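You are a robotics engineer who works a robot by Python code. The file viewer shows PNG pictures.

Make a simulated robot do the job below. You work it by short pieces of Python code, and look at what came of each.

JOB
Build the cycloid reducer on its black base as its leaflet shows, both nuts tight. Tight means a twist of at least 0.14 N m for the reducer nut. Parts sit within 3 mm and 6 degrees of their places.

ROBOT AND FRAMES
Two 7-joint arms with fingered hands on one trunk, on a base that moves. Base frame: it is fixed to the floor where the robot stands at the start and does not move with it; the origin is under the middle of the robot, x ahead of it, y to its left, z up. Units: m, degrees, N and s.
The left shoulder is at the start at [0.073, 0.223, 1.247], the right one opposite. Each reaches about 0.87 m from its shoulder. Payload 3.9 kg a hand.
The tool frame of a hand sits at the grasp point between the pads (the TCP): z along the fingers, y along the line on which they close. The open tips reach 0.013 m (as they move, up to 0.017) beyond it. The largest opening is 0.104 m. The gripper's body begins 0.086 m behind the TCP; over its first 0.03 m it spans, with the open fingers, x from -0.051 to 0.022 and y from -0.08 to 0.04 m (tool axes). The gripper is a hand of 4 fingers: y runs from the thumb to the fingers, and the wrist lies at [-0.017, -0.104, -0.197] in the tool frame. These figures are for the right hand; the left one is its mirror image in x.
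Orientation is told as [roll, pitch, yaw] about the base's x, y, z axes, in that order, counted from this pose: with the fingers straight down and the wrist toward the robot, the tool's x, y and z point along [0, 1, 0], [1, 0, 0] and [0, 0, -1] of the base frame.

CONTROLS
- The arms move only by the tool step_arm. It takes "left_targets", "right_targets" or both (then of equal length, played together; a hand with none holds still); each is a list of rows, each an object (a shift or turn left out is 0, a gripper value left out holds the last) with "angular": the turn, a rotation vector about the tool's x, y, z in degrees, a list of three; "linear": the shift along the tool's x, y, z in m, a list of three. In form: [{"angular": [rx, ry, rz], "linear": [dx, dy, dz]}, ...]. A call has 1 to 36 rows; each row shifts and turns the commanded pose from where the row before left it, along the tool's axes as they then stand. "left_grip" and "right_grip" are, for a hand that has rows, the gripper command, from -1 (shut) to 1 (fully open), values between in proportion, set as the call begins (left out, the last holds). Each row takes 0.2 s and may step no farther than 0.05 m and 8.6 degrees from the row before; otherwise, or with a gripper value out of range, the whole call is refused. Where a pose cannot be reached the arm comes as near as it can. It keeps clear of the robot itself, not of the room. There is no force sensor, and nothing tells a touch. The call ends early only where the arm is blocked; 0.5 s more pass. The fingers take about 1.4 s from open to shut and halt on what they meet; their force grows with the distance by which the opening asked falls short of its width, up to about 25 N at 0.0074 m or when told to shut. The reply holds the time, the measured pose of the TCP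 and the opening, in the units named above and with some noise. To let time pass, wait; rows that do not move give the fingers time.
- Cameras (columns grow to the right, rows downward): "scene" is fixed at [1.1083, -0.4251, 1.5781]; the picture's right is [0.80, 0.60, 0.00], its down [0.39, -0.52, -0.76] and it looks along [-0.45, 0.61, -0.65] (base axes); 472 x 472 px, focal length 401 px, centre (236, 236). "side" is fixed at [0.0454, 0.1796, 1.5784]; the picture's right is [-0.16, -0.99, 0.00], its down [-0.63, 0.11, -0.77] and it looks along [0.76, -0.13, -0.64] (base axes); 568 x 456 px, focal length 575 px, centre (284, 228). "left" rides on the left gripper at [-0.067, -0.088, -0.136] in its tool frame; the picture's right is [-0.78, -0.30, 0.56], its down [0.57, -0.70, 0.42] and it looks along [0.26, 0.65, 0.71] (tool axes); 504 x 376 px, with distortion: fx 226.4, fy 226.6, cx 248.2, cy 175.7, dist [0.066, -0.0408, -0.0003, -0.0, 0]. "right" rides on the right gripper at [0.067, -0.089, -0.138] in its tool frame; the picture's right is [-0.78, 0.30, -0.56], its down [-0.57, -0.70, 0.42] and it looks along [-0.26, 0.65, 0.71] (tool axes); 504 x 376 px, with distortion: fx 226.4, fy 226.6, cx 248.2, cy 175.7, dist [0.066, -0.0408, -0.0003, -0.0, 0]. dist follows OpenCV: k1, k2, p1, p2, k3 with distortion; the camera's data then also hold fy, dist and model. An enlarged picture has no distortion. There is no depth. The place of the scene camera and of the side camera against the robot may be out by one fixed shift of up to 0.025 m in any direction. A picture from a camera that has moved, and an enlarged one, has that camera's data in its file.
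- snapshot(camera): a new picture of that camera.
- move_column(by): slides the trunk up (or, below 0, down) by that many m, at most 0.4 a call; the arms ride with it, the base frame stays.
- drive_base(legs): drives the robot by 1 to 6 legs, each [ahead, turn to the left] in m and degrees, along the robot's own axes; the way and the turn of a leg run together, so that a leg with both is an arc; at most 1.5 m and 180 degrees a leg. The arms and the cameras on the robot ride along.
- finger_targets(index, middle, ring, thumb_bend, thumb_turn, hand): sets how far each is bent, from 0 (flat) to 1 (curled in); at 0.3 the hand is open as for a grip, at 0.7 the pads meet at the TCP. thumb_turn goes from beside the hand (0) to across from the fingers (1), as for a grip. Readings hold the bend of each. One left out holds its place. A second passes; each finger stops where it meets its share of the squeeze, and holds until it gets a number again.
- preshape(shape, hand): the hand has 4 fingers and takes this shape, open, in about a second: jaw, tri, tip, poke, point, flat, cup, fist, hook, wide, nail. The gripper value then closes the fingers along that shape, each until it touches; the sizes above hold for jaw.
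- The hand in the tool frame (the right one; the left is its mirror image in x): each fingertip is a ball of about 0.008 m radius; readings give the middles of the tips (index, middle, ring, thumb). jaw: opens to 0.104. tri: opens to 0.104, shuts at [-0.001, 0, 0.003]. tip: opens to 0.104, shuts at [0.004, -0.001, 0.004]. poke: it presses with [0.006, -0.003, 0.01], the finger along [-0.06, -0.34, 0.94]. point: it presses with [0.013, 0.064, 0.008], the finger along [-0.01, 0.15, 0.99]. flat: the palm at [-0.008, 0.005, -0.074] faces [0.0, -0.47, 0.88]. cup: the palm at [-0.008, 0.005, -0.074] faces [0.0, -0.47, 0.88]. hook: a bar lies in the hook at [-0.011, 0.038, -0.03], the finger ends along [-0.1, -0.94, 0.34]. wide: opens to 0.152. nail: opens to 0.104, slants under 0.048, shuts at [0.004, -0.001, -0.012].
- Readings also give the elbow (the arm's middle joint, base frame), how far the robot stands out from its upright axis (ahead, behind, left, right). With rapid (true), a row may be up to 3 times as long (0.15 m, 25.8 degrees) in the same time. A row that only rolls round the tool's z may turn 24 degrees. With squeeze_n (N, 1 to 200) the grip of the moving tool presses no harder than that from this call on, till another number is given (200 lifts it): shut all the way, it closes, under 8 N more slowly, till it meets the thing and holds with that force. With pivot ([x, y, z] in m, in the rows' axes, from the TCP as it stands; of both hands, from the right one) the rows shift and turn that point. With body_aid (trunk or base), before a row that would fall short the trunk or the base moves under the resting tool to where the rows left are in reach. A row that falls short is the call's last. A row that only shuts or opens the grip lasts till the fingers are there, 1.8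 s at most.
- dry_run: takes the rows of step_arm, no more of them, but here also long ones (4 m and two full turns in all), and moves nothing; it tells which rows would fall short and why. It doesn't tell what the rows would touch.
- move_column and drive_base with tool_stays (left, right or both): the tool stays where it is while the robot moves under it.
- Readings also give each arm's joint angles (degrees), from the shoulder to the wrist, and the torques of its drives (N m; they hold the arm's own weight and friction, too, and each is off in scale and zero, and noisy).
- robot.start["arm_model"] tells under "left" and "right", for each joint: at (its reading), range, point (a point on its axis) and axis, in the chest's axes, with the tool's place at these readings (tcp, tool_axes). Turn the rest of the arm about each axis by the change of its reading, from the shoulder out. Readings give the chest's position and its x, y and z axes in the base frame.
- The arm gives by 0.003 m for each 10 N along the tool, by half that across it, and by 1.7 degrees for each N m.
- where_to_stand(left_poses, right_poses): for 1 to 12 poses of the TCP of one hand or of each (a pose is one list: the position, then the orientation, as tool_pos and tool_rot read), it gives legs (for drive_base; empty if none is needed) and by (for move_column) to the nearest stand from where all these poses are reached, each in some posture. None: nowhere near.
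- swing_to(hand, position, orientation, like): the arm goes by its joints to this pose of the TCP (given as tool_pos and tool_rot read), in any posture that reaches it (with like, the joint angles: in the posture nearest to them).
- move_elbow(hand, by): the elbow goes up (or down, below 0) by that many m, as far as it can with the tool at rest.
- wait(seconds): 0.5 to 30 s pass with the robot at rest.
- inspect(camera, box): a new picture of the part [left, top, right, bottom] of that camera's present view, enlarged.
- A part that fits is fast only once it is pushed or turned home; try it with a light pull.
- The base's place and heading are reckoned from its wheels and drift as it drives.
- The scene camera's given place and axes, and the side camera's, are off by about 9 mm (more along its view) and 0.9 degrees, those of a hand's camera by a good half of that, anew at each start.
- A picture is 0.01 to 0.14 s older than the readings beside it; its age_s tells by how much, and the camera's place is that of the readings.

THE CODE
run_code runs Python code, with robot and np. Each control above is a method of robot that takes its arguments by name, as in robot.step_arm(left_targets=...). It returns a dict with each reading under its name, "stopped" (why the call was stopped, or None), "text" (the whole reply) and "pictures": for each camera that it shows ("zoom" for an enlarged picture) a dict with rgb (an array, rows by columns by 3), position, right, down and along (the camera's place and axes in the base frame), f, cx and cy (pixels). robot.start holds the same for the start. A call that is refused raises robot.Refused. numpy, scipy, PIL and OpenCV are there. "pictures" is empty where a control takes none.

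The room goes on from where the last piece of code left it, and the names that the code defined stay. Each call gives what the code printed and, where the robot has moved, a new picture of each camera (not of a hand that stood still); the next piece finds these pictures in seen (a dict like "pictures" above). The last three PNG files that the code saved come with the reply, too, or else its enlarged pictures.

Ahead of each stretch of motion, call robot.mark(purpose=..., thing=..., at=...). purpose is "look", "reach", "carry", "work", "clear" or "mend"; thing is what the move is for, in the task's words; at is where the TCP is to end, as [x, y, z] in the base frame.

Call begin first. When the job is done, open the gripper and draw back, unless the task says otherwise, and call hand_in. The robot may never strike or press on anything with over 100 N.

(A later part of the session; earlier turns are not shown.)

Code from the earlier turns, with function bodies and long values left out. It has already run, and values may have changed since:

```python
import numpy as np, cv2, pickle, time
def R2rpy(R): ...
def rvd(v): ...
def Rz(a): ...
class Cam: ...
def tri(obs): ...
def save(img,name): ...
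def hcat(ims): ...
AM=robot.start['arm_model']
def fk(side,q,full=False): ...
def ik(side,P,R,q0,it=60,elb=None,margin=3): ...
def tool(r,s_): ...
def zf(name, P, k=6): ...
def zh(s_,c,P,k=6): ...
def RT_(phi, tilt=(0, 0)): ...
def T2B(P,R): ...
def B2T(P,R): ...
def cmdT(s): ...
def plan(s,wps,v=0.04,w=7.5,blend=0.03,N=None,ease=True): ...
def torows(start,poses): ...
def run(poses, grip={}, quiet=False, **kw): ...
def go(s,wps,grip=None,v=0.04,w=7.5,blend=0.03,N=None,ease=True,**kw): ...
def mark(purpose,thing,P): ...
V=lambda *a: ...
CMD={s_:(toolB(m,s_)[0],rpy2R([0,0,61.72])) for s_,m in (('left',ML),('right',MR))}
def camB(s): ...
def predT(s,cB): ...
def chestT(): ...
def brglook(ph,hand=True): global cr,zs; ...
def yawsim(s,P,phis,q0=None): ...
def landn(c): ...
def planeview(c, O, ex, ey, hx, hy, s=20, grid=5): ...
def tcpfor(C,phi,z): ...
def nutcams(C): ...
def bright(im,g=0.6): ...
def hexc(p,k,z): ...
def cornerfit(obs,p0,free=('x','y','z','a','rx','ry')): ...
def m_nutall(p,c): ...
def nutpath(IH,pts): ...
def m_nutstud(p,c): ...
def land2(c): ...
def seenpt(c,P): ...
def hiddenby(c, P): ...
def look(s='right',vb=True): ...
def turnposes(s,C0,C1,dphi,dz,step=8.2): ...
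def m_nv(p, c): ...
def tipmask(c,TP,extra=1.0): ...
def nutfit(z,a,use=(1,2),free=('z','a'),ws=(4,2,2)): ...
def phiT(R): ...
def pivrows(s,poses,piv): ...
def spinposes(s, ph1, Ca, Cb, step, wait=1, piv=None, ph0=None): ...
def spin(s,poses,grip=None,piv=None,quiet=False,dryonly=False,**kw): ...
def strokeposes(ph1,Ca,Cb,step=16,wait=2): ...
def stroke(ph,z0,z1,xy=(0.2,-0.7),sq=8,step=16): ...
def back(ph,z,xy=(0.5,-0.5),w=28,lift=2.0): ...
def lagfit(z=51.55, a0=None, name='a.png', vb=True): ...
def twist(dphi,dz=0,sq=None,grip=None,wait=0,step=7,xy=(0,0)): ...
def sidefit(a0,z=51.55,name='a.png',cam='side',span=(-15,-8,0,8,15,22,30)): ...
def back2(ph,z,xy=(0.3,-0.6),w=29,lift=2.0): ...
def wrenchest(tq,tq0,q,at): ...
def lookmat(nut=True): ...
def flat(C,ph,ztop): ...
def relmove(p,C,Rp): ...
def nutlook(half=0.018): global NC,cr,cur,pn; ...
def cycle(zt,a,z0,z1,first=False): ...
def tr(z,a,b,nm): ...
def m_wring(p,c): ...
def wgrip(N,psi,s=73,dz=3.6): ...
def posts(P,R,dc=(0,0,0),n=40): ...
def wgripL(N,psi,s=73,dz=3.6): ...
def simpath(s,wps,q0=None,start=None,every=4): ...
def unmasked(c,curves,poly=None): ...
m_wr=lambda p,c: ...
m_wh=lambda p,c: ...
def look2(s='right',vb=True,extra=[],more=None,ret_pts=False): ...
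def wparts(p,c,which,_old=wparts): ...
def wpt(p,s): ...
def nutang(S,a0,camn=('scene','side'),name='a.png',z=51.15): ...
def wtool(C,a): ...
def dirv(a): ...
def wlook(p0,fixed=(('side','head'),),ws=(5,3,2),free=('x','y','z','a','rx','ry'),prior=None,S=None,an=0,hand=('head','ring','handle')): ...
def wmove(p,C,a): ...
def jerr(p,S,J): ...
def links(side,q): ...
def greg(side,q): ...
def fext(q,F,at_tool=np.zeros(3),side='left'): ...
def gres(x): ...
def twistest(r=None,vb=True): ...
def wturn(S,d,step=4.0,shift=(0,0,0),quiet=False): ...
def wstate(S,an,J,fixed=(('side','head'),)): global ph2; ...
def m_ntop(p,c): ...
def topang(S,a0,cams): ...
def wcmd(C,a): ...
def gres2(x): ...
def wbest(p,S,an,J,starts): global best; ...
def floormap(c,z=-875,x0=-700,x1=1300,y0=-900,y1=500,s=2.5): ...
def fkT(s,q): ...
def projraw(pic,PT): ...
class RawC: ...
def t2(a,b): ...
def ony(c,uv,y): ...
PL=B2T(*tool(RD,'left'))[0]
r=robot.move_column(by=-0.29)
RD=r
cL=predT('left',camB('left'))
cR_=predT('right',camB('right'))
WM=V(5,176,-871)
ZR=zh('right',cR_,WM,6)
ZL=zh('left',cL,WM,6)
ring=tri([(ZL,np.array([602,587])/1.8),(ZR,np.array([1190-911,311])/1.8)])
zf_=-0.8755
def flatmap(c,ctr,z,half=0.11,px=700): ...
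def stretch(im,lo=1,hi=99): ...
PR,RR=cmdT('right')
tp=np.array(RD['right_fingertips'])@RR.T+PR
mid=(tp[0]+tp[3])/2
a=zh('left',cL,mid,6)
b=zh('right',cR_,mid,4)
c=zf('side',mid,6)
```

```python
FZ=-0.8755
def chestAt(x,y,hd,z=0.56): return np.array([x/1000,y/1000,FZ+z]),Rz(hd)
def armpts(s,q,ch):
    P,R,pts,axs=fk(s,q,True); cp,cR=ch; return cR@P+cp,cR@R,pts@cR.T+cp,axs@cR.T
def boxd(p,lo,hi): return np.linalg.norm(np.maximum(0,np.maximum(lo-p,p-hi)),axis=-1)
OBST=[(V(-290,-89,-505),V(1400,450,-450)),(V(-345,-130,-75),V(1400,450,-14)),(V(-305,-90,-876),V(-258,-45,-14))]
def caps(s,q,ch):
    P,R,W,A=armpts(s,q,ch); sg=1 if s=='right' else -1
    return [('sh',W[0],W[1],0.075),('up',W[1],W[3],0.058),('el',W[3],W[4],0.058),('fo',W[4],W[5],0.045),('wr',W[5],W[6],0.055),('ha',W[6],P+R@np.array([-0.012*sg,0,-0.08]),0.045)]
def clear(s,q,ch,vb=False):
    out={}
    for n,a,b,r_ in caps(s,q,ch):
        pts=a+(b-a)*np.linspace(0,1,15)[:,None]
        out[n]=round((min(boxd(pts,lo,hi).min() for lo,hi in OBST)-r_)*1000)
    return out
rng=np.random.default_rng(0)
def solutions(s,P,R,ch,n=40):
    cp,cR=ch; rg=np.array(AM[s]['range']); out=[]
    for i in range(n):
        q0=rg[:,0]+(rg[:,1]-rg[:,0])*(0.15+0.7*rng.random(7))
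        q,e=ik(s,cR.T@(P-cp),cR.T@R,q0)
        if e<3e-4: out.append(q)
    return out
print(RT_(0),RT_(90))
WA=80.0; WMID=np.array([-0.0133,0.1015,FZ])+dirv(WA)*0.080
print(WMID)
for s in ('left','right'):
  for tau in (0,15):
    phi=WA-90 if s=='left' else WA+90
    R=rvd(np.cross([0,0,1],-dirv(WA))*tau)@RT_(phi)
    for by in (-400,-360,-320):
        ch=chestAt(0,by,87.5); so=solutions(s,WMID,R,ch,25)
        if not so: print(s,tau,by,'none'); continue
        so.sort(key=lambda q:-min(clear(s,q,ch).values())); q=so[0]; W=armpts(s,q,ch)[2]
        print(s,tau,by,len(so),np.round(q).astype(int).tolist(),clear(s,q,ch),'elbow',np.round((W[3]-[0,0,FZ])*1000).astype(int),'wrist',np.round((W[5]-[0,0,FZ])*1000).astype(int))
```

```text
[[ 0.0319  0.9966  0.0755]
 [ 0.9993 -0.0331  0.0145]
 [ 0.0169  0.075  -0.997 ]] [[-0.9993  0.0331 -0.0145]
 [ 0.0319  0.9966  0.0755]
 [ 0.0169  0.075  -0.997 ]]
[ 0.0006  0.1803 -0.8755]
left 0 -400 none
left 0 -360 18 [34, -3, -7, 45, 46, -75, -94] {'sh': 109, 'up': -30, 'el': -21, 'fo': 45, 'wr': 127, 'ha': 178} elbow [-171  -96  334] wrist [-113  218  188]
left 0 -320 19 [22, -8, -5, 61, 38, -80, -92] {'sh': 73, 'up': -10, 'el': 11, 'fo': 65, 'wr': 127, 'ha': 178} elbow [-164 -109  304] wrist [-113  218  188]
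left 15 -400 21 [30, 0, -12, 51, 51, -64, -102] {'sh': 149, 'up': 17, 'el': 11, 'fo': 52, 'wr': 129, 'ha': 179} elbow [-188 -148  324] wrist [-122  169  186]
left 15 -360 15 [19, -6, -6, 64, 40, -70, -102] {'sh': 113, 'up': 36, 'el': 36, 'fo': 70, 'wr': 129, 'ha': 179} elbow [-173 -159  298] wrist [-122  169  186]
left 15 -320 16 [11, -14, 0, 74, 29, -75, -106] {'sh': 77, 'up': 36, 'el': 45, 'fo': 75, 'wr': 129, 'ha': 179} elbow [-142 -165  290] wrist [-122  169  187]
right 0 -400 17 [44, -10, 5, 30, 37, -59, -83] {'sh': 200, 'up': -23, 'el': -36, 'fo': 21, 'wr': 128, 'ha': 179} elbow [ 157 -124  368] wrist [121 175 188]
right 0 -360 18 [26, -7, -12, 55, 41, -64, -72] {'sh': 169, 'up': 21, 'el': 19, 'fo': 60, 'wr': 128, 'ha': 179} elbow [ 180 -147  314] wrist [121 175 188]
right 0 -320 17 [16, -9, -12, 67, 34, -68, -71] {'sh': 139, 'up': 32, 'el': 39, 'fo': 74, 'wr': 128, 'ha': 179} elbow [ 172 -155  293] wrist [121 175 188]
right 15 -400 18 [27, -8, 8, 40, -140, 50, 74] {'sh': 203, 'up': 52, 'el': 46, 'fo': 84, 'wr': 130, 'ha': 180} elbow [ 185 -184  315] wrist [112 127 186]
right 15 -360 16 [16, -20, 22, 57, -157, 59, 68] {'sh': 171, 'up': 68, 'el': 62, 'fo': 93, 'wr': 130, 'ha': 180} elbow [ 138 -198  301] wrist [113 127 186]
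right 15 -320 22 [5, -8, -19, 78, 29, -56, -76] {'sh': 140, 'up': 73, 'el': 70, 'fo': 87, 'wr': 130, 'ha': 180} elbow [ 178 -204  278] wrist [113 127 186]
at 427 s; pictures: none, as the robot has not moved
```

```python
R0=np.array([[0.,1,0],[1,0,0],[0,0,-1]])   # I had overwritten this constant
for s in ('left','right'):
    CMD[s]=tool(RD,s); print(s,np.round(cmdT(s)[0]*1000,1),phiT(cmdT(s)[1]),np.round(cmdT(s)[1][:,2],3))
print('chest',np.round(chestT()[0]*1000),np.degrees(np.arctan2(chestT()[1][1,0],chestT()[1][0,0])))
RINGP=np.array([-0.0133,0.1015,FZ+0.0096])
def rep(s,P,R,ch,tag,n=20,allq=False):
    so=solutions(s,P,R,ch,n)
    if not so: print(s,tag,'none'); return
    so.sort(key=lambda q:-min(clear(s,q,ch).values()))
    for q in ([so[0],so[len(so)//2],so[-1]] if allq else [so[0]]):
        W=armpts(s,q,ch)[2]; cc=clear(s,q,ch); k=min(cc,key=cc.get)
        print(s,tag,len(so),np.round(q).astype(int).tolist(),k,cc[k],'elbow',np.round((W[3]-[0,0,FZ])*1000).astype(int),'wrist',np.round((W[5]-[0,0,FZ])*1000).astype(int))
for s in ('left','right'):
    sg=1 if s=='right' else -1
    for by in (-600,-560,-520):
        ch=chestAt(0,by,87.5)
        for phi in ((90,60) if s=='left' else (90,120)):
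            R=RT_(phi); P=RINGP+V(0,0,-4)-R@np.array([0.013*sg,0.064,0.008])
            rep(s,P,R,ch,('point',by,phi),allq=(phi==90))
```

```text
left [ -49.9 -519.5 -572.3] 359.8221064398482 [-0.001  0.003 -1.   ]
right [ 300.2 -399.4 -586.5] 109.72224908070017 [-0.     0.003 -1.   ]
chest [ -18. -909. -315.] 87.50156988100663
left ('point', -600, 90) 13 [26, -19, 4, 46, -38, -38, 33] wr 105 elbow [-110 -385  324] wrist [-43 -67 210]
left ('point', -600, 90) 13 [25, -15, -5, 47, -32, -40, 37] wr 105 elbow [-127 -384  318] wrist [-43 -67 210]
left ('point', -600, 90) 13 [72, 16, -116, 44, -123, 29, -94] fo -4 elbow [-199 -231  468] wrist [-43 -67 210]
left ('point', -600, 60) 11 [32, -14, 13, 48, 1, -43, -28] wr 81 elbow [-133 -355  332] wrist [-123  -30  210]
left ('point', -560, 90) 14 [15, -19, -4, 58, -36, -42, 31] wr 105 elbow [-112 -391  304] wrist [-43 -67 210]
left ('point', -560, 90) 14 [38, 24, -76, 68, 6, -50, 85] el 76 elbow [-280 -280  351] wrist [-43 -67 210]
left ('point', -560, 90) 14 [86, 6, -144, 56, -119, 25, -63] fo -33 elbow [-143 -185  516] wrist [-43 -67 210]
left ('point', -560, 60) 16 [20, -14, 3, 63, 1, -47, -25] wr 81 elbow [-138 -364  304] wrist [-123  -30  210]
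left ('point', -520, 90) 14 [5, -17, -13, 68, -35, -45, 32] wr 105 elbow [-124 -392  290] wrist [-43 -67 210]
left ('point', -520, 90) 14 [22, 19, -59, 75, -7, -55, 73] fo 95 elbow [-276 -305  307] wrist [-43 -67 210]
left ('point', -520, 90) 14 [52, 31, -82, 73, -158, 51, -96] el -21 elbow [-294 -191  413] wrist [-43 -67 210]
left ('point', -520, 60) 16 [11, -17, 0, 73, -1, -50, -27] wr 81 elbow [-131 -367  292] wrist [-123  -30  210]
right ('point', -600, 90) 15 [35, -17, -13, 31, -33, -37, 48] fo 103 elbow [ 124 -366  345] wrist [ 16 -67 210]
right ('point', -600, 90) 15 [46, 5, -76, 42, 12, -42, 77] fo 92 elbow [ 203 -320  361] wrist [ 16 -67 210]
right ('point', -600, 90) 15 [76, -3, -144, 27, -82, 21, -108] fo 12 elbow [ 148 -265  457] wrist [ 16 -67 210]
right ('point', -600, 120) 12 [38, -6, -22, 37, 17, -35, -7] fo 88 elbow [ 171 -342  347] wrist [ 97 -29 210]
right ('point', -560, 90) 17 [29, 1, -52, 53, -10, -49, 64] wr 105 elbow [ 203 -340  315] wrist [ 16 -67 210]
right ('point', -560, 90) 17 [23, -11, -29, 50, -26, -45, 49] wr 105 elbow [ 152 -369  309] wrist [ 16 -67 210]
right ('point', -560, 90) 17 [84, -2, -143, 44, -104, 24, -80] fo -19 elbow [ 141 -213  494] wrist [ 16 -67 210]
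right ('point', -560, 120) 9 [26, -4, -25, 55, 11, -41, -4] fo 100 elbow [ 189 -351  310] wrist [ 97 -30 210]
right ('point', -520, 90) 17 [10, -20, -18, 59, -39, -44, 38] wr 105 elbow [ 119 -383  300] wrist [ 16 -67 210]
right ('point', -520, 90) 17 [11, -16, -23, 60, -35, -46, 42] wr 105 elbow [ 134 -379  295] wrist [ 16 -67 210]
right ('point', -520, 90) 17 [62, 18, -94, 62, -150, 47, -92] el -29 elbow [ 252 -188  432] wrist [ 16 -67 210]
right ('point', -520, 120) 16 [16, -4, -26, 67, 6, -45, -4] fo 105 elbow [ 193 -354  290] wrist [ 97 -30 210]
at 427 s; pictures: none, as the robot has not moved
```

```python
ch0=chestT(); hd=np.degrees(np.arctan2(ch0[1][1,0],ch0[1][0,0])); DRV=0.33; dv=dirv(hd)*DRV
ch1=(ch0[0]+dv,ch0[1])
TIPL=np.array([-0.013,0.064,0.008])
RLp=RT_(90); PLp=RINGP+V(0,-40,45)-RLp@TIPL
RRp=RT_(125); PRp=np.array([0.230,-0.150,FZ+0.085])
tg={}
for s,P,R,seed in (('left',PLp,RLp,[18,-3,-25,68,-22,-52,48]),('right',PRp,RRp,[0,5,-25,95,10,-80,-5])):
    q,e=ik(s,ch1[1].T@(P-ch1[0]),ch1[1].T@R,np.array(seed,float)); W=armpts(s,q,ch1)[2]
    print(s,np.round(q).astype(int).tolist(),round(e*1000,2),clear(s,q,ch1),'elbow',np.round((W[3]-[0,0,FZ])*1000).astype(int),'wrist',np.round((W[5]-[0,0,FZ])*1000).astype(int))
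    q0=np.array(RD[s+'_joint angles']); tg[s]=(P-dv,R,q)
    for t in np.linspace(0,1,7):
        Pq,Rq,W,_=armpts(s,q0+(q-q0)*t,ch0); print('   tcp',np.round((Pq-[0,0,FZ])*1000).astype(int),'elbow',np.round((W[3]-[0,0,FZ])*1000).astype(int),'wrist',np.round((W[5]-[0,0,FZ])*1000).astype(int),'tilt',round(np.degrees(np.arccos(-Rq[2,2]))))
# base deck height from the green lamp seen twice by the left camera
print(ch1[0]*1000)
```

```text
left [11, -3, -29, 76, -21, -57, 42] 0.05 {'sh': 333, 'up': 280, 'el': 214, 'fo': 68, 'wr': 58, 'ha': 110} elbow [-187 -421  282] wrist [ -43 -107  259]
   tcp [ -50 -519  303] elbow [-470 -661  492] wrist [-154 -503  499] tilt 0
   tcp [ -30 -435  295] elbow [-439 -653  438] wrist [-147 -462  483] tilt 6
   tcp [ -25 -365  276] elbow [-401 -657  387] wrist [-141 -431  456] tilt 10
   tcp [ -33 -316  241] elbow [-357 -671  344] wrist [-134 -411  416] tilt 10
   tcp [ -45 -293  189] elbow [-308 -693  311] wrist [-120 -405  367] tilt 9
   tcp [ -50 -299  126] elbow [-255 -721  290] wrist [ -96 -413  312] tilt 5
code227:12: RuntimeWarning: invalid value encountered in arccos
  Pq,Rq,W,_=armpts(s,q0+(q-q0)*t,ch0); print('   tcp',np.round((Pq-[0,0,FZ])*1000).astype(int),'elbow',np.round((W[3]-[0,0,FZ])*1000).astype(int),'wrist',np.round((W[5]-[0,0,FZ])*1000).astype(int),'tilt',round(np.degrees(np.arccos(-Rq[2,2]))))
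Traceback (most recent call last):
  File "code227", line 12, in <module>
    Pq,Rq,W,_=armpts(s,q0+(q-q0)*t,ch0); print('   tcp',np.round((Pq-[0,0,FZ])*1000).astype(int),'elbow',np.round((W[3]-[0,0,FZ])*1000).astype(int),'wrist',np.round((W[5]-[0,0,FZ])*1000).astype(int),'tilt',round(np.degrees(np.arccos(-Rq[2,2]))))
                                                                                                                                                                                                              ~~~~~^^^^^^^^^^^^^^^^^^^^^^^^^^^^^^^^^
ValueError: cannot convert float NaN to integer
at 427 s; pictures: none, as the robot has not moved
```

```python
tg={}
for s,P,R,seed in (('left',PLp,RLp,[18,-3,-25,68,-22,-52,48]),('right',PRp,RRp,[0,5,-25,95,10,-80,-5])):
    q,e=ik(s,ch1[1].T@(P-ch1[0]),ch1[1].T@R,np.array(seed,float)); W=armpts(s,q,ch1)[2]
    print(s,np.round(q).astype(int).tolist(),round(e*1000,2),clear(s,q,ch1),'elbow',np.round((W[3]-[0,0,FZ])*1000).astype(int),'wrist',np.round((W[5]-[0,0,FZ])*1000).astype(int))
    q0=np.array(RD[s+'_joint angles']); tg[s]=(P-dv,R,q)
    for t in np.linspace(0,1,7):
        Pq,Rq,W,_=armpts(s,q0+(q-q0)*t,ch0); print('   tcp',np.round((Pq-[0,0,FZ])*1000).astype(int),'elbow',np.round((W[3]-[0,0,FZ])*1000).astype(int),'wrist',np.round((W[5]-[0,0,FZ])*1000).astype(int),'tilt',round(np.degrees(np.arccos(min(1,-Rq[2,2])))))
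# base outline from the left camera
c=cL; im=cL.img
zz=robot.inspect(camera='left',box=[300,0,504,300])['pictures']['zoom']; ZB=Cam.of(zz).at(cL.pos,cL.R)
img=bright(cv2.resize(ZB.img,None,fx=2,fy=2),0.8).copy()
bc,bR=ch0[0].copy(),ch0[1]; bc[2]=FZ
for z,col in ((0,(255,0,0)),(0.2,(0,255,0)),(0.3,(0,0,255))):
    for x,y in [(0.235,t) for t in np.linspace(-0.25,0.25,11)]:
        u=ZB.proj(np.array([bc+bR@np.array([x,y,z])]))[0]*2; cv2.circle(img,(int(u[0]),int(u[1])),3,col,-1)
save(img,'a.png')
```

```text
left [11, -3, -29, 76, -21, -57, 42] 0.05 {'sh': 333, 'up': 280, 'el': 214, 'fo': 68, 'wr': 58, 'ha': 110} elbow [-187 -421  282] wrist [ -43 -107  259]
   tcp [ -50 -519  303] elbow [-470 -661  492] wrist [-154 -503  499] tilt 0
   tcp [ -30 -435  295] elbow [-439 -653  438] wrist [-147 -462  483] tilt 6
   tcp [ -25 -365  276] elbow [-401 -657  387] wrist [-141 -431  456] tilt 10
   tcp [ -33 -316  241] elbow [-357 -671  344] wrist [-134 -411  416] tilt 10
   tcp [ -45 -293  189] elbow [-308 -693  311] wrist [-120 -405  367] tilt 9
   tcp [ -50 -299  126] elbow [-255 -721  290] wrist [ -96 -413  312] tilt 5
   tcp [ -41 -332   63] elbow [-201 -750  282] wrist [ -58 -437  259] tilt 0
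right [-15, 18, -11, 115, 31, -63, -27] 0.0 {'sh': 373, 'up': 395, 'el': 331, 'fo': 118, 'wr': 108, 'ha': 127} elbow [ 303 -576  287] wrist [ 304 -226  282]
   tcp [ 300 -401  290] elbow [ 479 -776  653] wrist [ 352 -493  486] tilt 0
   tcp [ 226 -398  243] elbow [ 469 -715  612] wrist [ 275 -472  448] tilt 9
   tcp [ 135 -407  210] elbow [ 454 -682  537] wrist [ 201 -472  413] tilt 10
   tcp [  63 -414  201] elbow [ 430 -690  448] wrist [ 153 -480  394] tilt 10
   tcp [  47 -409  197] elbow [ 395 -737  365] wrist [ 152 -484  379] tilt 11
   tcp [ 104 -412  164] elbow [ 348 -815  308] wrist [ 203 -498  345] tilt 10
   tcp [ 216 -480   85] elbow [ 288 -906  287] wrist [ 289 -556  282] tilt 0
at 427 s; pictures: a.png
```

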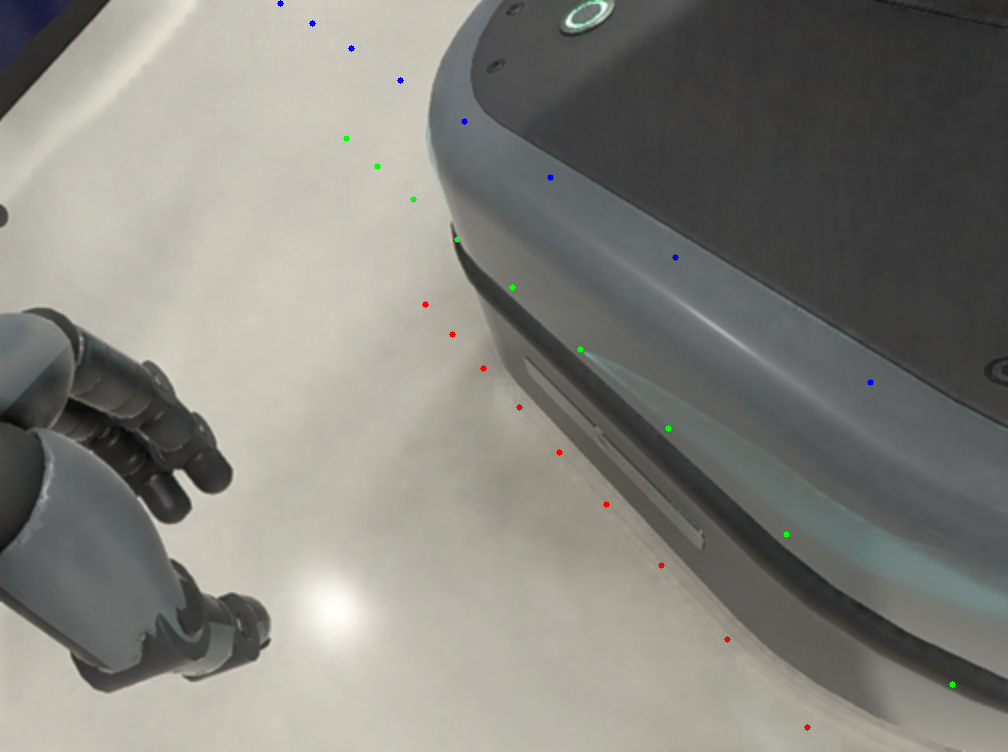

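```python
def based(pts,ch):
    l=(pts-np.array([ch[0][0],ch[0][1],FZ]))@ch[1]
    d2=np.linalg.norm(np.maximum(0,np.abs(l[:,:2])-[0.235-0.09,0.205-0.09]),axis=1)-0.09
    return np.hypot(np.maximum(d2,0),np.maximum(l[:,2]-0.305,0))
def clear(s,q,ch,vb=False):
    out={}
    for n,a,b,r_ in caps(s,q,ch):
        pts=a+(b-a)*np.linspace(0,1,15)[:,None]
        out[n]=round((min(boxd(pts,lo,hi).min() for lo,hi in OBST)-r_)*1000)
        out['B'+n]=round((based(pts,ch).min()-r_)*1000)+15
    return out
def lpose(tip,phi): R=RT_(phi); return np.asarray(tip)-R@TIPL,R
for by in (-620,-590):
    ch=chestAt(-4,by,87.5)
    for tag,tip,phi in (('start',RINGP+V(0,0,-4),90),('start',RINGP+V(0,0,-4),70),('end',V(-40,-110,-870),90),('end',V(-40,-110,-870),70),('end',V(-40,-130,-870),50)):
        rep('left',*lpose(tip,phi),ch,(by,tag,phi),n=30)
    for yy in (-30,-50):
        rep('right',V(-28,yy,-878),RT_(165),ch,(by,'pick',yy),n=30)
    rep('right',PRp,RRp,ch,(by,'wait'),n=30)
```

```text
left (-620, 'start', 90) 19 [46, 14, -51, 41, -161, 41, -130] fo 69 elbow [-230 -304  378] wrist [-43 -67 210]
left (-620, 'start', 70) 27 [41, 18, -64, 50, 25, -31, 43] fo 73 elbow [-251 -325  358] wrist [-99 -47 210]
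left (-620, 'end', 90) 16 [66, 34, -109, 95, -161, 60, -64] Bwr 63 elbow [-299 -262  468] wrist [ -70 -278  210]
left (-620, 'end', 70) 13 [70, 40, -134, 97, -11, -43, 135] Bwr 82 elbow [-328 -265  491] wrist [-126 -258  210]
left (-620, 'end', 50) 15 [20, 49, -56, 92, -140, 29, -169] Bwr 108 elbow [-414 -420  374] wrist [-171 -240  210]
right (-620, 'pick', -30) 16 [52, -8, -26, 19, 62, -47, -73] Bup 72 elbow [ 144 -322  396] wrist [ 77 -41 194]
right (-620, 'pick', -50) 21 [54, 8, -98, 23, -32, 34, 88] Bup 81 elbow [ 206 -318  385] wrist [ 77 -61 194]
right (-620, 'wait') 21 [21, 69, -65, 111, 31, -26, 31] wr 108 elbow [ 479 -479  448] wrist [ 304 -226  282]
left (-590, 'start', 90) 23 [42, 20, -76, 59, 10, -46, 83] Bel 80 elbow [-260 -296  358] wrist [-43 -67 210]
left (-590, 'start', 70) 23 [34, 20, -58, 60, 17, -36, 43] Bup 67 elbow [-271 -322  338] wrist [-99 -47 210]
left (-590, 'end', 90) 17 [71, 30, -117, 99, -160, 62, -54] Bwr 33 elbow [-275 -221  483] wrist [ -70 -278  210]
left (-590, 'end', 70) 12 [73, 37, -139, 101, -12, -47, 141] Bwr 52 elbow [-315 -227  499] wrist [-126 -258  210]
left (-590, 'end', 50) 23 [39, 56, -82, 100, -157, 27, -131] Bwr 79 elbow [-420 -330  433] wrist [-171 -240  210]
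right (-590, 'pick', -30) 22 [46, 13, -68, 52, 81, -37, -47] Bup 76 elbow [ 238 -301  370] wrist [ 77 -41 194]
right (-590, 'pick', -50) 25 [45, 17, -72, 61, 77, -35, -39] Bup 84 elbow [ 262 -307  368] wrist [ 77 -61 194]
right (-590, 'wait') 20 [45, 76, -86, 100, -116, 13, -168] wr 108 elbow [ 483 -400  517] wrist [ 304 -226  282]
at 427 s; pictures: none, as the robot has not moved
```

```python
DRV=0.314; dv=dirv(hd)*DRV; ch1=(ch0[0]+dv,ch0[1])
PLp,RLp=lpose(RINGP+V(-5,-45,42),80)
tg={}
for s,P,R,seed in (('left',PLp,RLp,[32,24,-60,74,10,-48,60]),('right',PRp,RRp,[5,45,-40,112,35,-42,5])):
    q,e=ik(s,ch1[1].T@(P-ch1[0]),ch1[1].T@R,np.array(seed,float)); W=armpts(s,q,ch1)[2]
    print(s,np.round(q).astype(int).tolist(),round(e*1000,2),clear(s,q,ch1),'elbow',np.round((W[3]-[0,0,FZ])*1000).astype(int),'wrist',np.round((W[5]-[0,0,FZ])*1000).astype(int))
    q0=np.array(RD[s+'_joint angles']); tg[s]=(P-dv,R,q)
    for t in np.linspace(0,1,6):
        qq=q0+(q-q0)*t; Pq,Rq,W,_=armpts(s,qq,ch0); print('   tcp',np.round((Pq-[0,0,FZ])*1000).astype(int),'elbow',np.round((W[3]-[0,0,FZ])*1000).astype(int),'wrist',np.round((W[5]-[0,0,FZ])*1000).astype(int),'min',min(clear(s,qq,ch0).values()))
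```

```text
left [29, 27, -60, 81, 7, -52, 61] 0.01 {'sh': 343, 'Bsh': 196, 'up': 201, 'Bup': 84, 'el': 130, 'Bel': 76, 'fo': 70, 'Bfo': 91, 'wr': 60, 'Bwr': 212, 'ha': 113, 'Bha': 255} elbow [-312 -349  335] wrist [ -77 -104  256]
   tcp [ -50 -519  303] elbow [-470 -661  492] wrist [-154 -503  499] min 152
   tcp [ -48 -445  267] elbow [-448 -651  455] wrist [-153 -459  463] min 196
   tcp [ -52 -387  220] elbow [-422 -647  420] wrist [-147 -428  418] min 167
   tcp [ -58 -347  166] elbow [-393 -648  388] wrist [-136 -411  366] min 137
   tcp [ -60 -325  111] elbow [-361 -653  360] wrist [-117 -407  311] min 107
   tcp [ -56 -318   60] elbow [-325 -663  335] wrist [ -91 -418  256] min 76
right [-3, 53, -36, 114, 37, -41, 5] 0.0 {'sh': 389, 'Bsh': 196, 'up': 387, 'Bup': 165, 'el': 298, 'Bel': 148, 'fo': 118, 'Bfo': 142, 'wr': 108, 'Bwr': 166, 'ha': 127, 'Bha': 187} elbow [ 445 -534  374] wrist [ 304 -226  282]
   tcp [ 300 -401  290] elbow [ 479 -776  653] wrist [ 352 -493  486] min 196
   tcp [ 260 -402  240] elbow [ 477 -736  617] wrist [ 311 -479  444] min 196
   tcp [ 210 -412  194] elbow [ 473 -718  558] wrist [ 271 -478  398] min 196
   tcp [ 171 -424  158] elbow [ 467 -730  487] wrist [ 247 -488  358] min 192
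   tcp [ 168 -436  126] elbow [ 453 -775  421] wrist [ 252 -506  321] min 160
   tcp [ 216 -464   85] elbow [ 431 -847  374] wrist [ 290 -540  282] min 142
at 427 s; pictures: none, as the robot has not moved
```

```python
def swing(s,P,R,q):
    global RD
    Pb,Rb=T2B(P,R)
    r=robot.swing_to(hand=s,position=[float(x) for x in Pb],orientation=[float(x) for x in R2rpy(Rb)],like=[float(x) for x in q])
    RD=r; CMD[s]=(Pb,Rb); print(s,r['stopped'],r[s+'_joint angles'],np.round((B2T(*tool(r,s))[0]-P)*1000,1)); return r
def state(ss=('left','right'),ch=None):
    ch=chestT() if ch is None else ch
    for s in ss:
        q=np.array(RD[s+'_joint angles']); W=armpts(s,q,ch)[2]; cc=clear(s,q,ch)
        print(s,np.round(q).astype(int).tolist(),sorted(cc.items(),key=lambda k:k[1])[:4],'elbow',np.round((W[3]-[0,0,FZ])*1000).astype(int),'wrist',np.round((W[5]-[0,0,FZ])*1000).astype(int))
mark('mend','dropped wrench',tg['left'][0])
r=robot.preshape(shape='point',hand='left'); RD=r
swing('left',*tg['left'])
mark('mend','dropped wrench',tg['right'][0])
swing('right',*tg['right'])
print(RD['left_fingertips'],RD['stands out'])
state(ch=ch1)
```

```text
left None [27.2, 25.4, -56.8, 81.4, 6.3, -53.3, 58.0] [-0.5  0.5 -0.5]
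right None [-2.3, 54.7, -36.3, 115.1, 36.8, -40.4, 6.2] [-0.8  0.   0.8]
[[-0.0129, 0.0625, -0.0007], [0.0114, -0.0072, -0.0563], [0.0297, -0.0089, -0.0607], [-0.019, 0.03, -0.0265]] [0.66, 0.235, 0.393, 0.529]
left [28, 26, -58, 82, 6, -53, 59] [('wr', 56), ('fo', 66), ('Bel', 70), ('Bup', 78)] elbow [-308 -354  330] wrist [ -76 -104  260]
right [-2, 55, -36, 115, 37, -40, 6] [('wr', 106), ('fo', 116), ('ha', 125), ('Bfo', 144)] elbow [ 448 -532  379] wrist [ 304 -226  285]
at 434 s; pictures: scene, right, left, side
```

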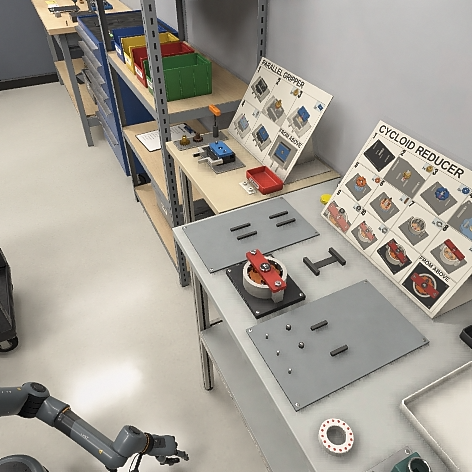

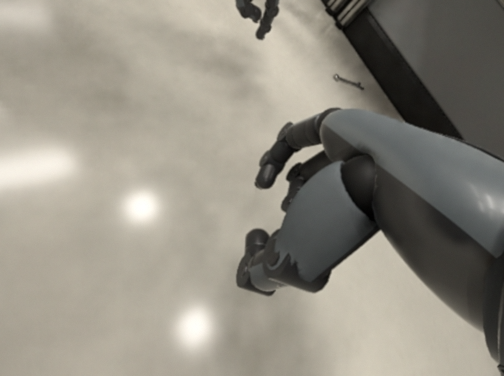

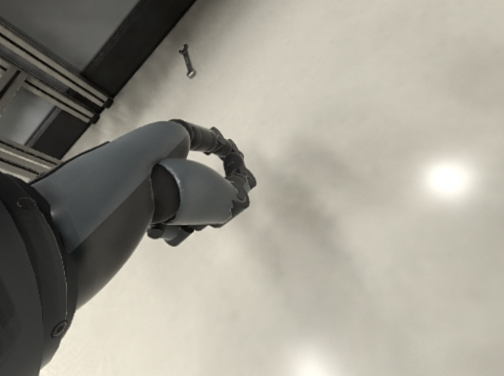

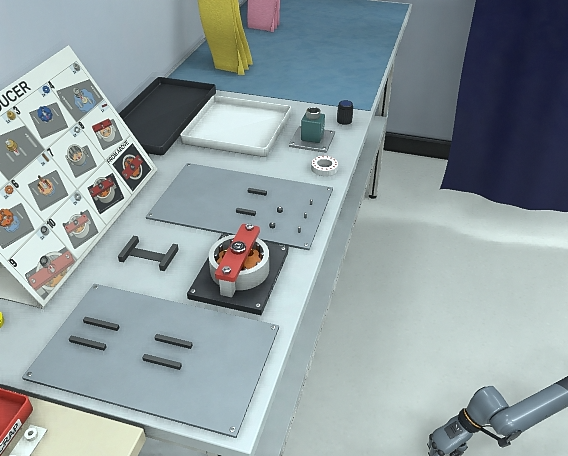

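```python
mark('mend','dropped wrench',PLp)
r=robot.drive_base(legs=[[DRV,0]]); RD=r; print(r['stopped'],r['robot x, y, heading'])
for s in ('left','right'):
    CMD[s]=tool(RD,s); print(s,np.round(cmdT(s)[0]*1000,1),round(phiT(cmdT(s)[1]),1))
state()
cL=predT('left',camB('left')); cR_=predT('right',camB('right'))
PL,RL=cmdT('left'); tipL=PL+RL@np.array(RD['left_fingertips'][0]); print('tip',np.round(tipL*1000,1))
ZL=zh('left',cL,RINGP+V(0,-10,15),3); ZR=zh('right',cR_,RINGP+V(0,-10,15),4)
ims=[]
for z in (ZL,ZR):
    im=bright(cv2.resize(z.img,None,fx=1.8,fy=1.8),0.7).copy()
    for P_,col in ((RINGP,(0,255,0)),(tipL,(255,0,0))):
        u=z.proj(np.array([P_]))[0]*1.8; cv2.circle(im,(int(u[0]),int(u[1])),3,col,-1)
    ims.append(im)
save(hcat(ims),'a.png')
```

```text
None [0.5016, -0.4071, 62.0]
left [ -42.9   -0.8 -817.5] 80.4
right [ 229.9 -145.1 -790.3] 125.3
left [28, 26, -58, 82, 7, -53, 59] [('wr', 60), ('Bel', 70), ('fo', 70), ('Bup', 76)] elbow [-307 -352  327] wrist [ -77 -101  257]
right [-2, 55, -36, 115, 37, -40, 6] [('wr', 104), ('fo', 114), ('ha', 124), ('Bfo', 145)] elbow [ 451 -526  376] wrist [ 305 -221  282]
tip [ -19.8   58.7 -817.2]
at 436 s; pictures: scene, right, left, side, a.png
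```

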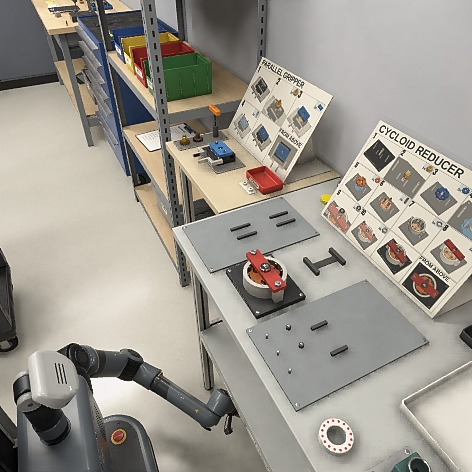

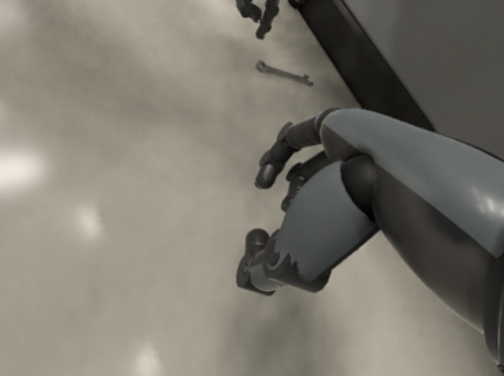

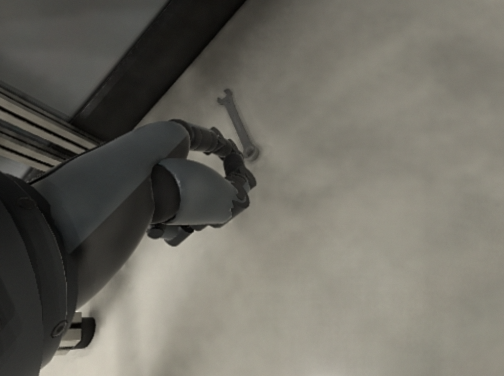

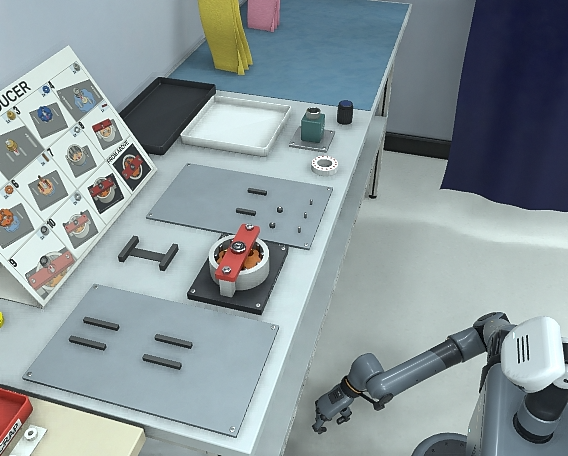

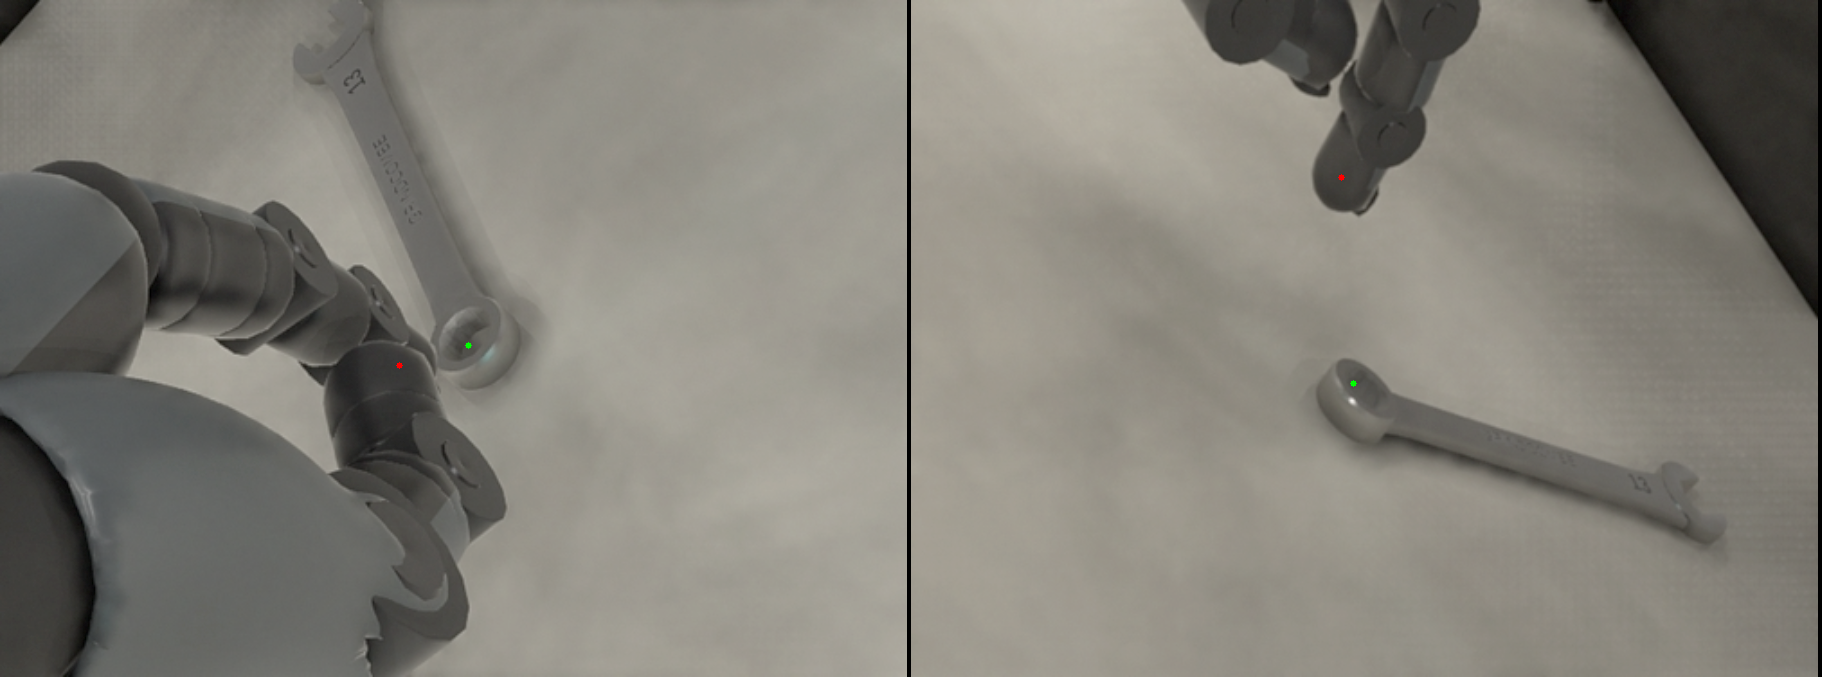

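```python
Pr,e=tri([(ZL,np.array([467,338])/1.8),(ZR,np.array([1358-911,382])/1.8)]); print(np.round(Pr*1000,1),e*1000)
print(ZL.onz(np.array([467,338])/1.8,FZ+0.0096)*1000,ZR.onz(np.array([1358-911,382])/1.8,FZ+0.0096)*1000)
TL=np.array(RD['left_fingertips'][0])
goal=Pr+V(-0.5,-2.5,16)
P1=goal-RL@TL
wps=[(P1+V(0,-6,10),RL),(P1,RL)]
pl=plan('left',wps,v=0.018,w=5,blend=0.01)
t=robot.dry_run(left_targets=torows(CMD['left'],pl))['text']; print(len(pl),t[:80])
def fview(P,k=(4,6)):
    global cL,cR_,ZL,ZR
    cL=predT('left',camB('left')); cR_=predT('right',camB('right'))
    ZL=zh('left',cL,P,k[0]); ZR=zh('right',cR_,P,k[1])
def fshow(pts,g=0.7):
    ims=[]
    for z in (ZL,ZR):
        im=bright(cv2.resize(z.img,None,fx=1.8,fy=1.8),g).copy()
        for P_,col in pts:
            for u in z.proj(np.array(P_).reshape(-1,3))*1.8: cv2.circle(im,(int(u[0]),int(u[1])),2,col,-1)
        ims.append(im)
    save(hcat(ims),'a.png')
if t.startswith('every row'):
    mark('mend','dropped wrench',P1); r=run({'left':pl},quiet=True); state(('left',))
    fview(Pr+V(0,0,5)); PL_,RL_=B2T(*tool(RD,'left')); tipL=PL_+RL_@np.array(RD['left_fingertips'][0]); print(np.round(tipL*1000,1))
    fshow([(Pr,(0,255,0)),(tipL,(255,0,0))])
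```

```text
[ -12.4  102.  -864.5] [0.2684 0.2684]
[ -12.4482  103.8531 -865.9   ] [ -13.9345  103.9538 -865.9   ]
5 every row is in reach
left fingertips at the last pose, as now bent (base frame)
left [34, 19, -58, 64, 9, -45, 57] [('Bup', 60), ('Bel', 62), ('fo', 88), ('wr', 89)] elbow [-266 -327  333] wrist [-71 -60 226]
[ -13.1   98.7 -846.8]
at 438 s; pictures: scene, left, side, a.png
```

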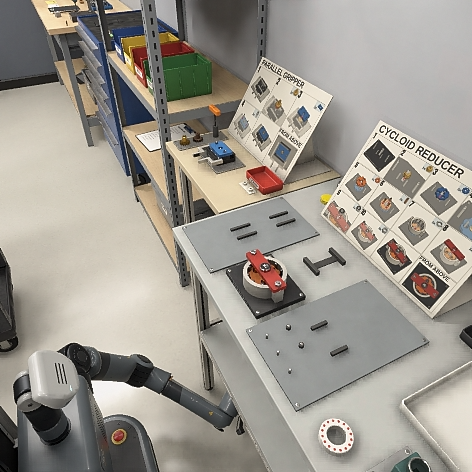

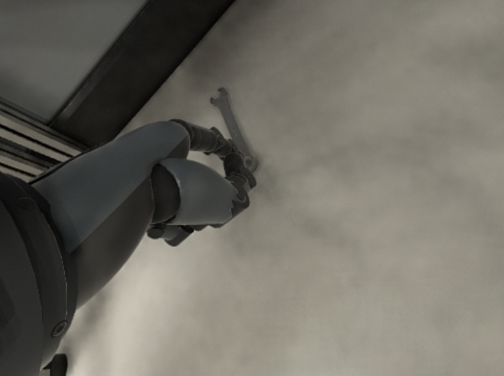

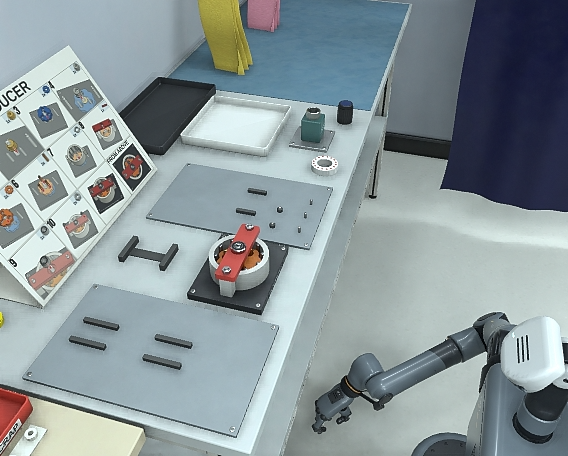

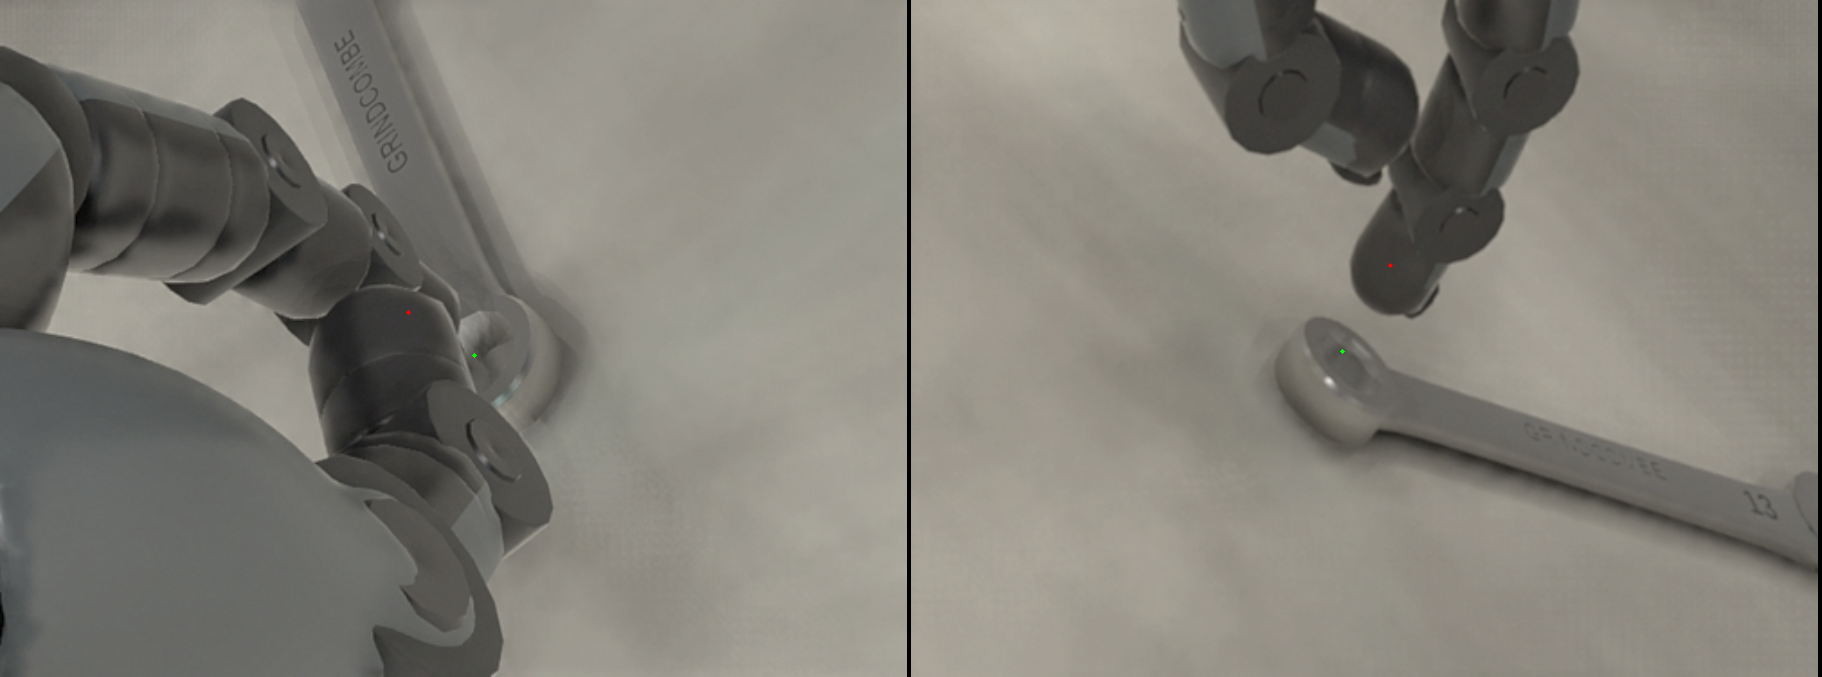

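```python
PL,RL=cmdT('left'); P1=PL+V(0.5,0.8,-12.5)
tq0=np.array(RD['left_joint torques'])
mark('mend','dropped wrench',P1)
r=go('left',[(P1,RL)],v=0.005,quiet=True)
PL_,RL_=B2T(*tool(RD,'left')); tipL=PL_+RL_@np.array(RD['left_fingertips'][0]); print(np.round(tipL*1000,1),np.round((PL_-P1)*1000,1),RD['left_fingertips'][0],RD['left_bend'],np.array(RD['left_joint torques'])-tq0)
fview(Pr+V(0,0,5)); fshow([(Pr,(0,255,0)),(tipL,(255,0,0))])
```

```text
[ -12.5  100.8 -859.3] [-0.5  0.6  1.5] [-0.0129, 0.0625, -0.0007] [0.3, 1.0, 1.0, 1.0, 0.86] [-0.45 -1.01 -0.36 -0.6   0.15  0.   -0.01]
at 439 s; pictures: scene, left, side, a.png
```

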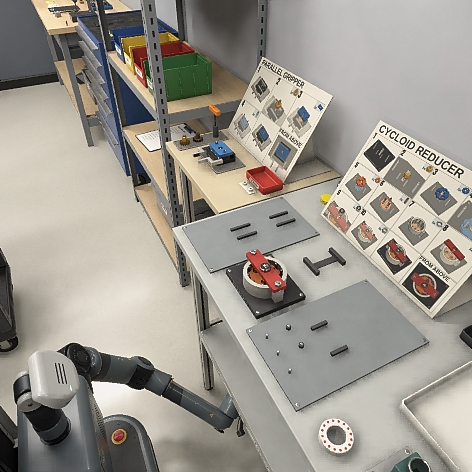

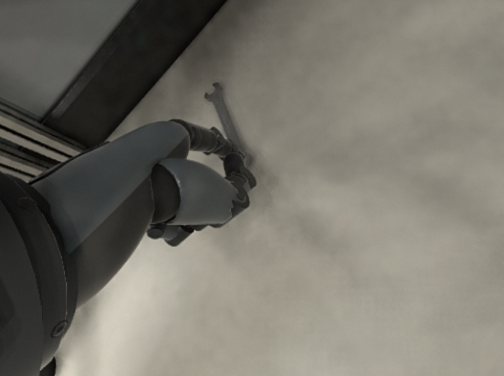

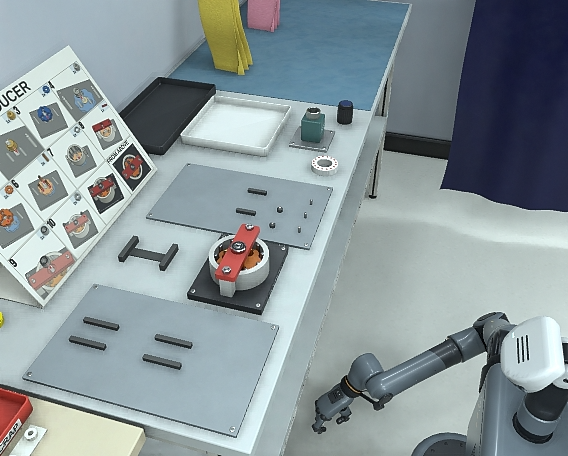

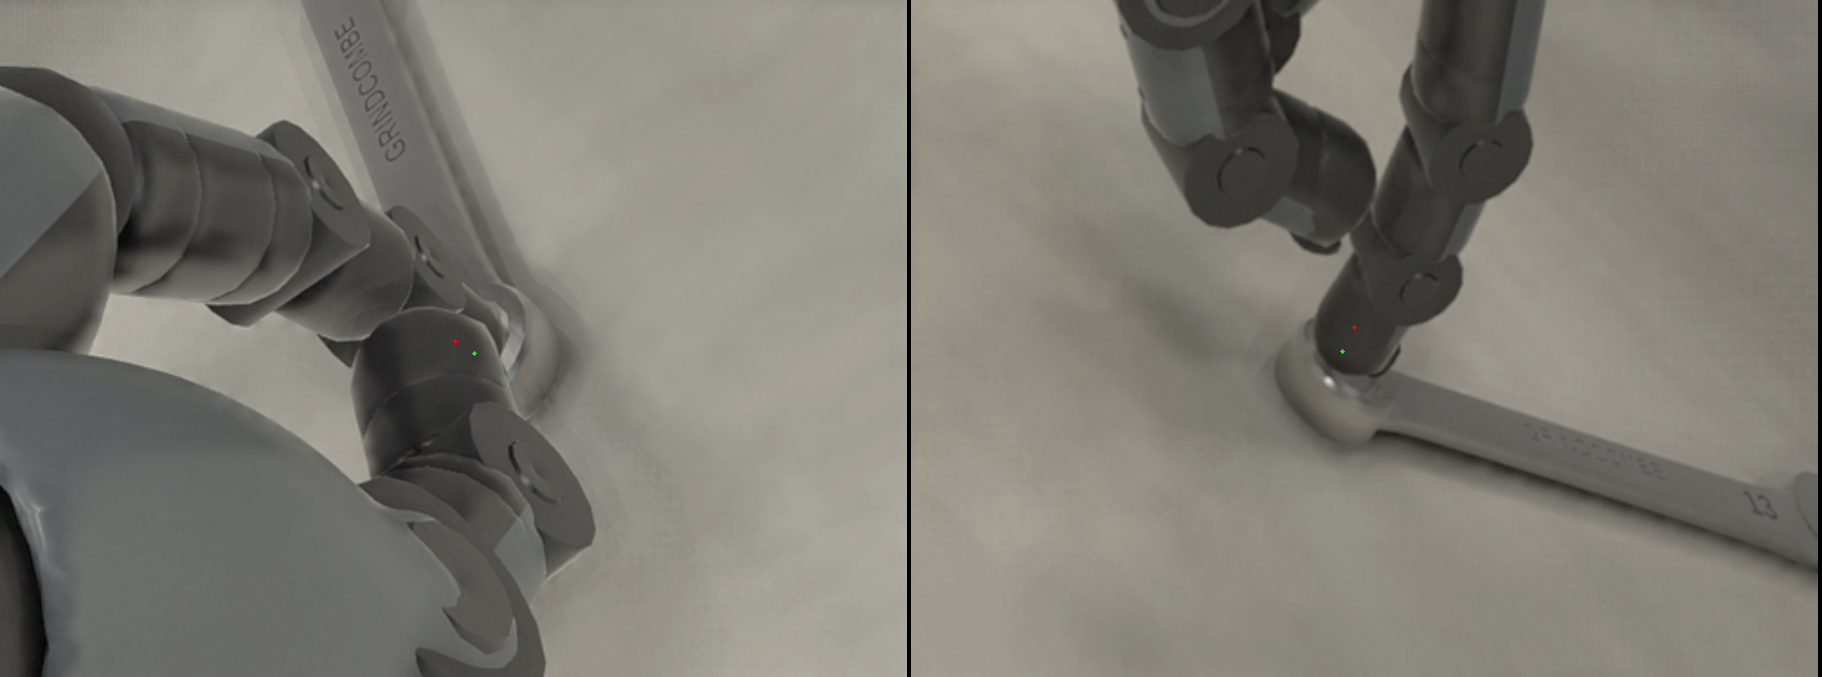

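```python
PL,RL=cmdT('left'); tip0=PL+RL@TL; print(tip0*1000)
def lp(tip,phi): R=RT_(phi); return np.asarray(tip)-R@TL,R
zt=tip0[2]-0.002
END=np.array([-0.050,-0.130,zt])
def along(t): return np.array([*(tip0[:2]+(END[:2]-tip0[:2])*t),zt])
full=[lp(along(0.03),80.2),lp(along(0.27),76),lp(END,60)]
pl=plan('left',full,v=0.02,w=5,blend=0.005)
t=robot.dry_run(left_targets=torows(CMD['left'],pl))['text']; print(len(pl),t[:300])
if t.startswith('every row'):
    mark('mend','dropped wrench',full[1][0])
    r=go('left',full[:2],v=0.014,w=3,blend=0.004,quiet=True); state(('left',))
    PL_,RL_=B2T(*tool(RD,'left')); tipL=PL_+RL_@np.array(RD['left_fingertips'][0]); print(np.round(tipL*1000,1),np.round((PL_-cmdT('left')[0])*1000,1),RD['left_fingertips'][0],np.array(RD['left_joint torques'])-tq0)
    fview(tipL); fshow([(tipL,(255,0,0))])
```

```text
[ -12.3817  100.2591 -860.9783]
14 every row is in reach
left fingertips at the last pose, as now bent (base frame): [[0.659, 0.027, 0.013], [0.588, 0.008, 0.069], [0.575, 0.022, 0.074], [0.635, 0.004, 0.039]]
left [25, 26, -60, 77, 3, -44, 58] [('Bel', 64), ('Bup', 72), ('Bfo', 78), ('fo', 100)] elbow [-309 -367  319] wrist [ -92 -118  211]
[ -21.7   40.8 -861. ] [0.8 0.9 2. ] [-0.0128, 0.0642, -0.0003] [-4.81  0.89 -0.75 -0.8   0.56 -0.36 -0.1 ]
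at 441 s; pictures: scene, left, side, a.png
```

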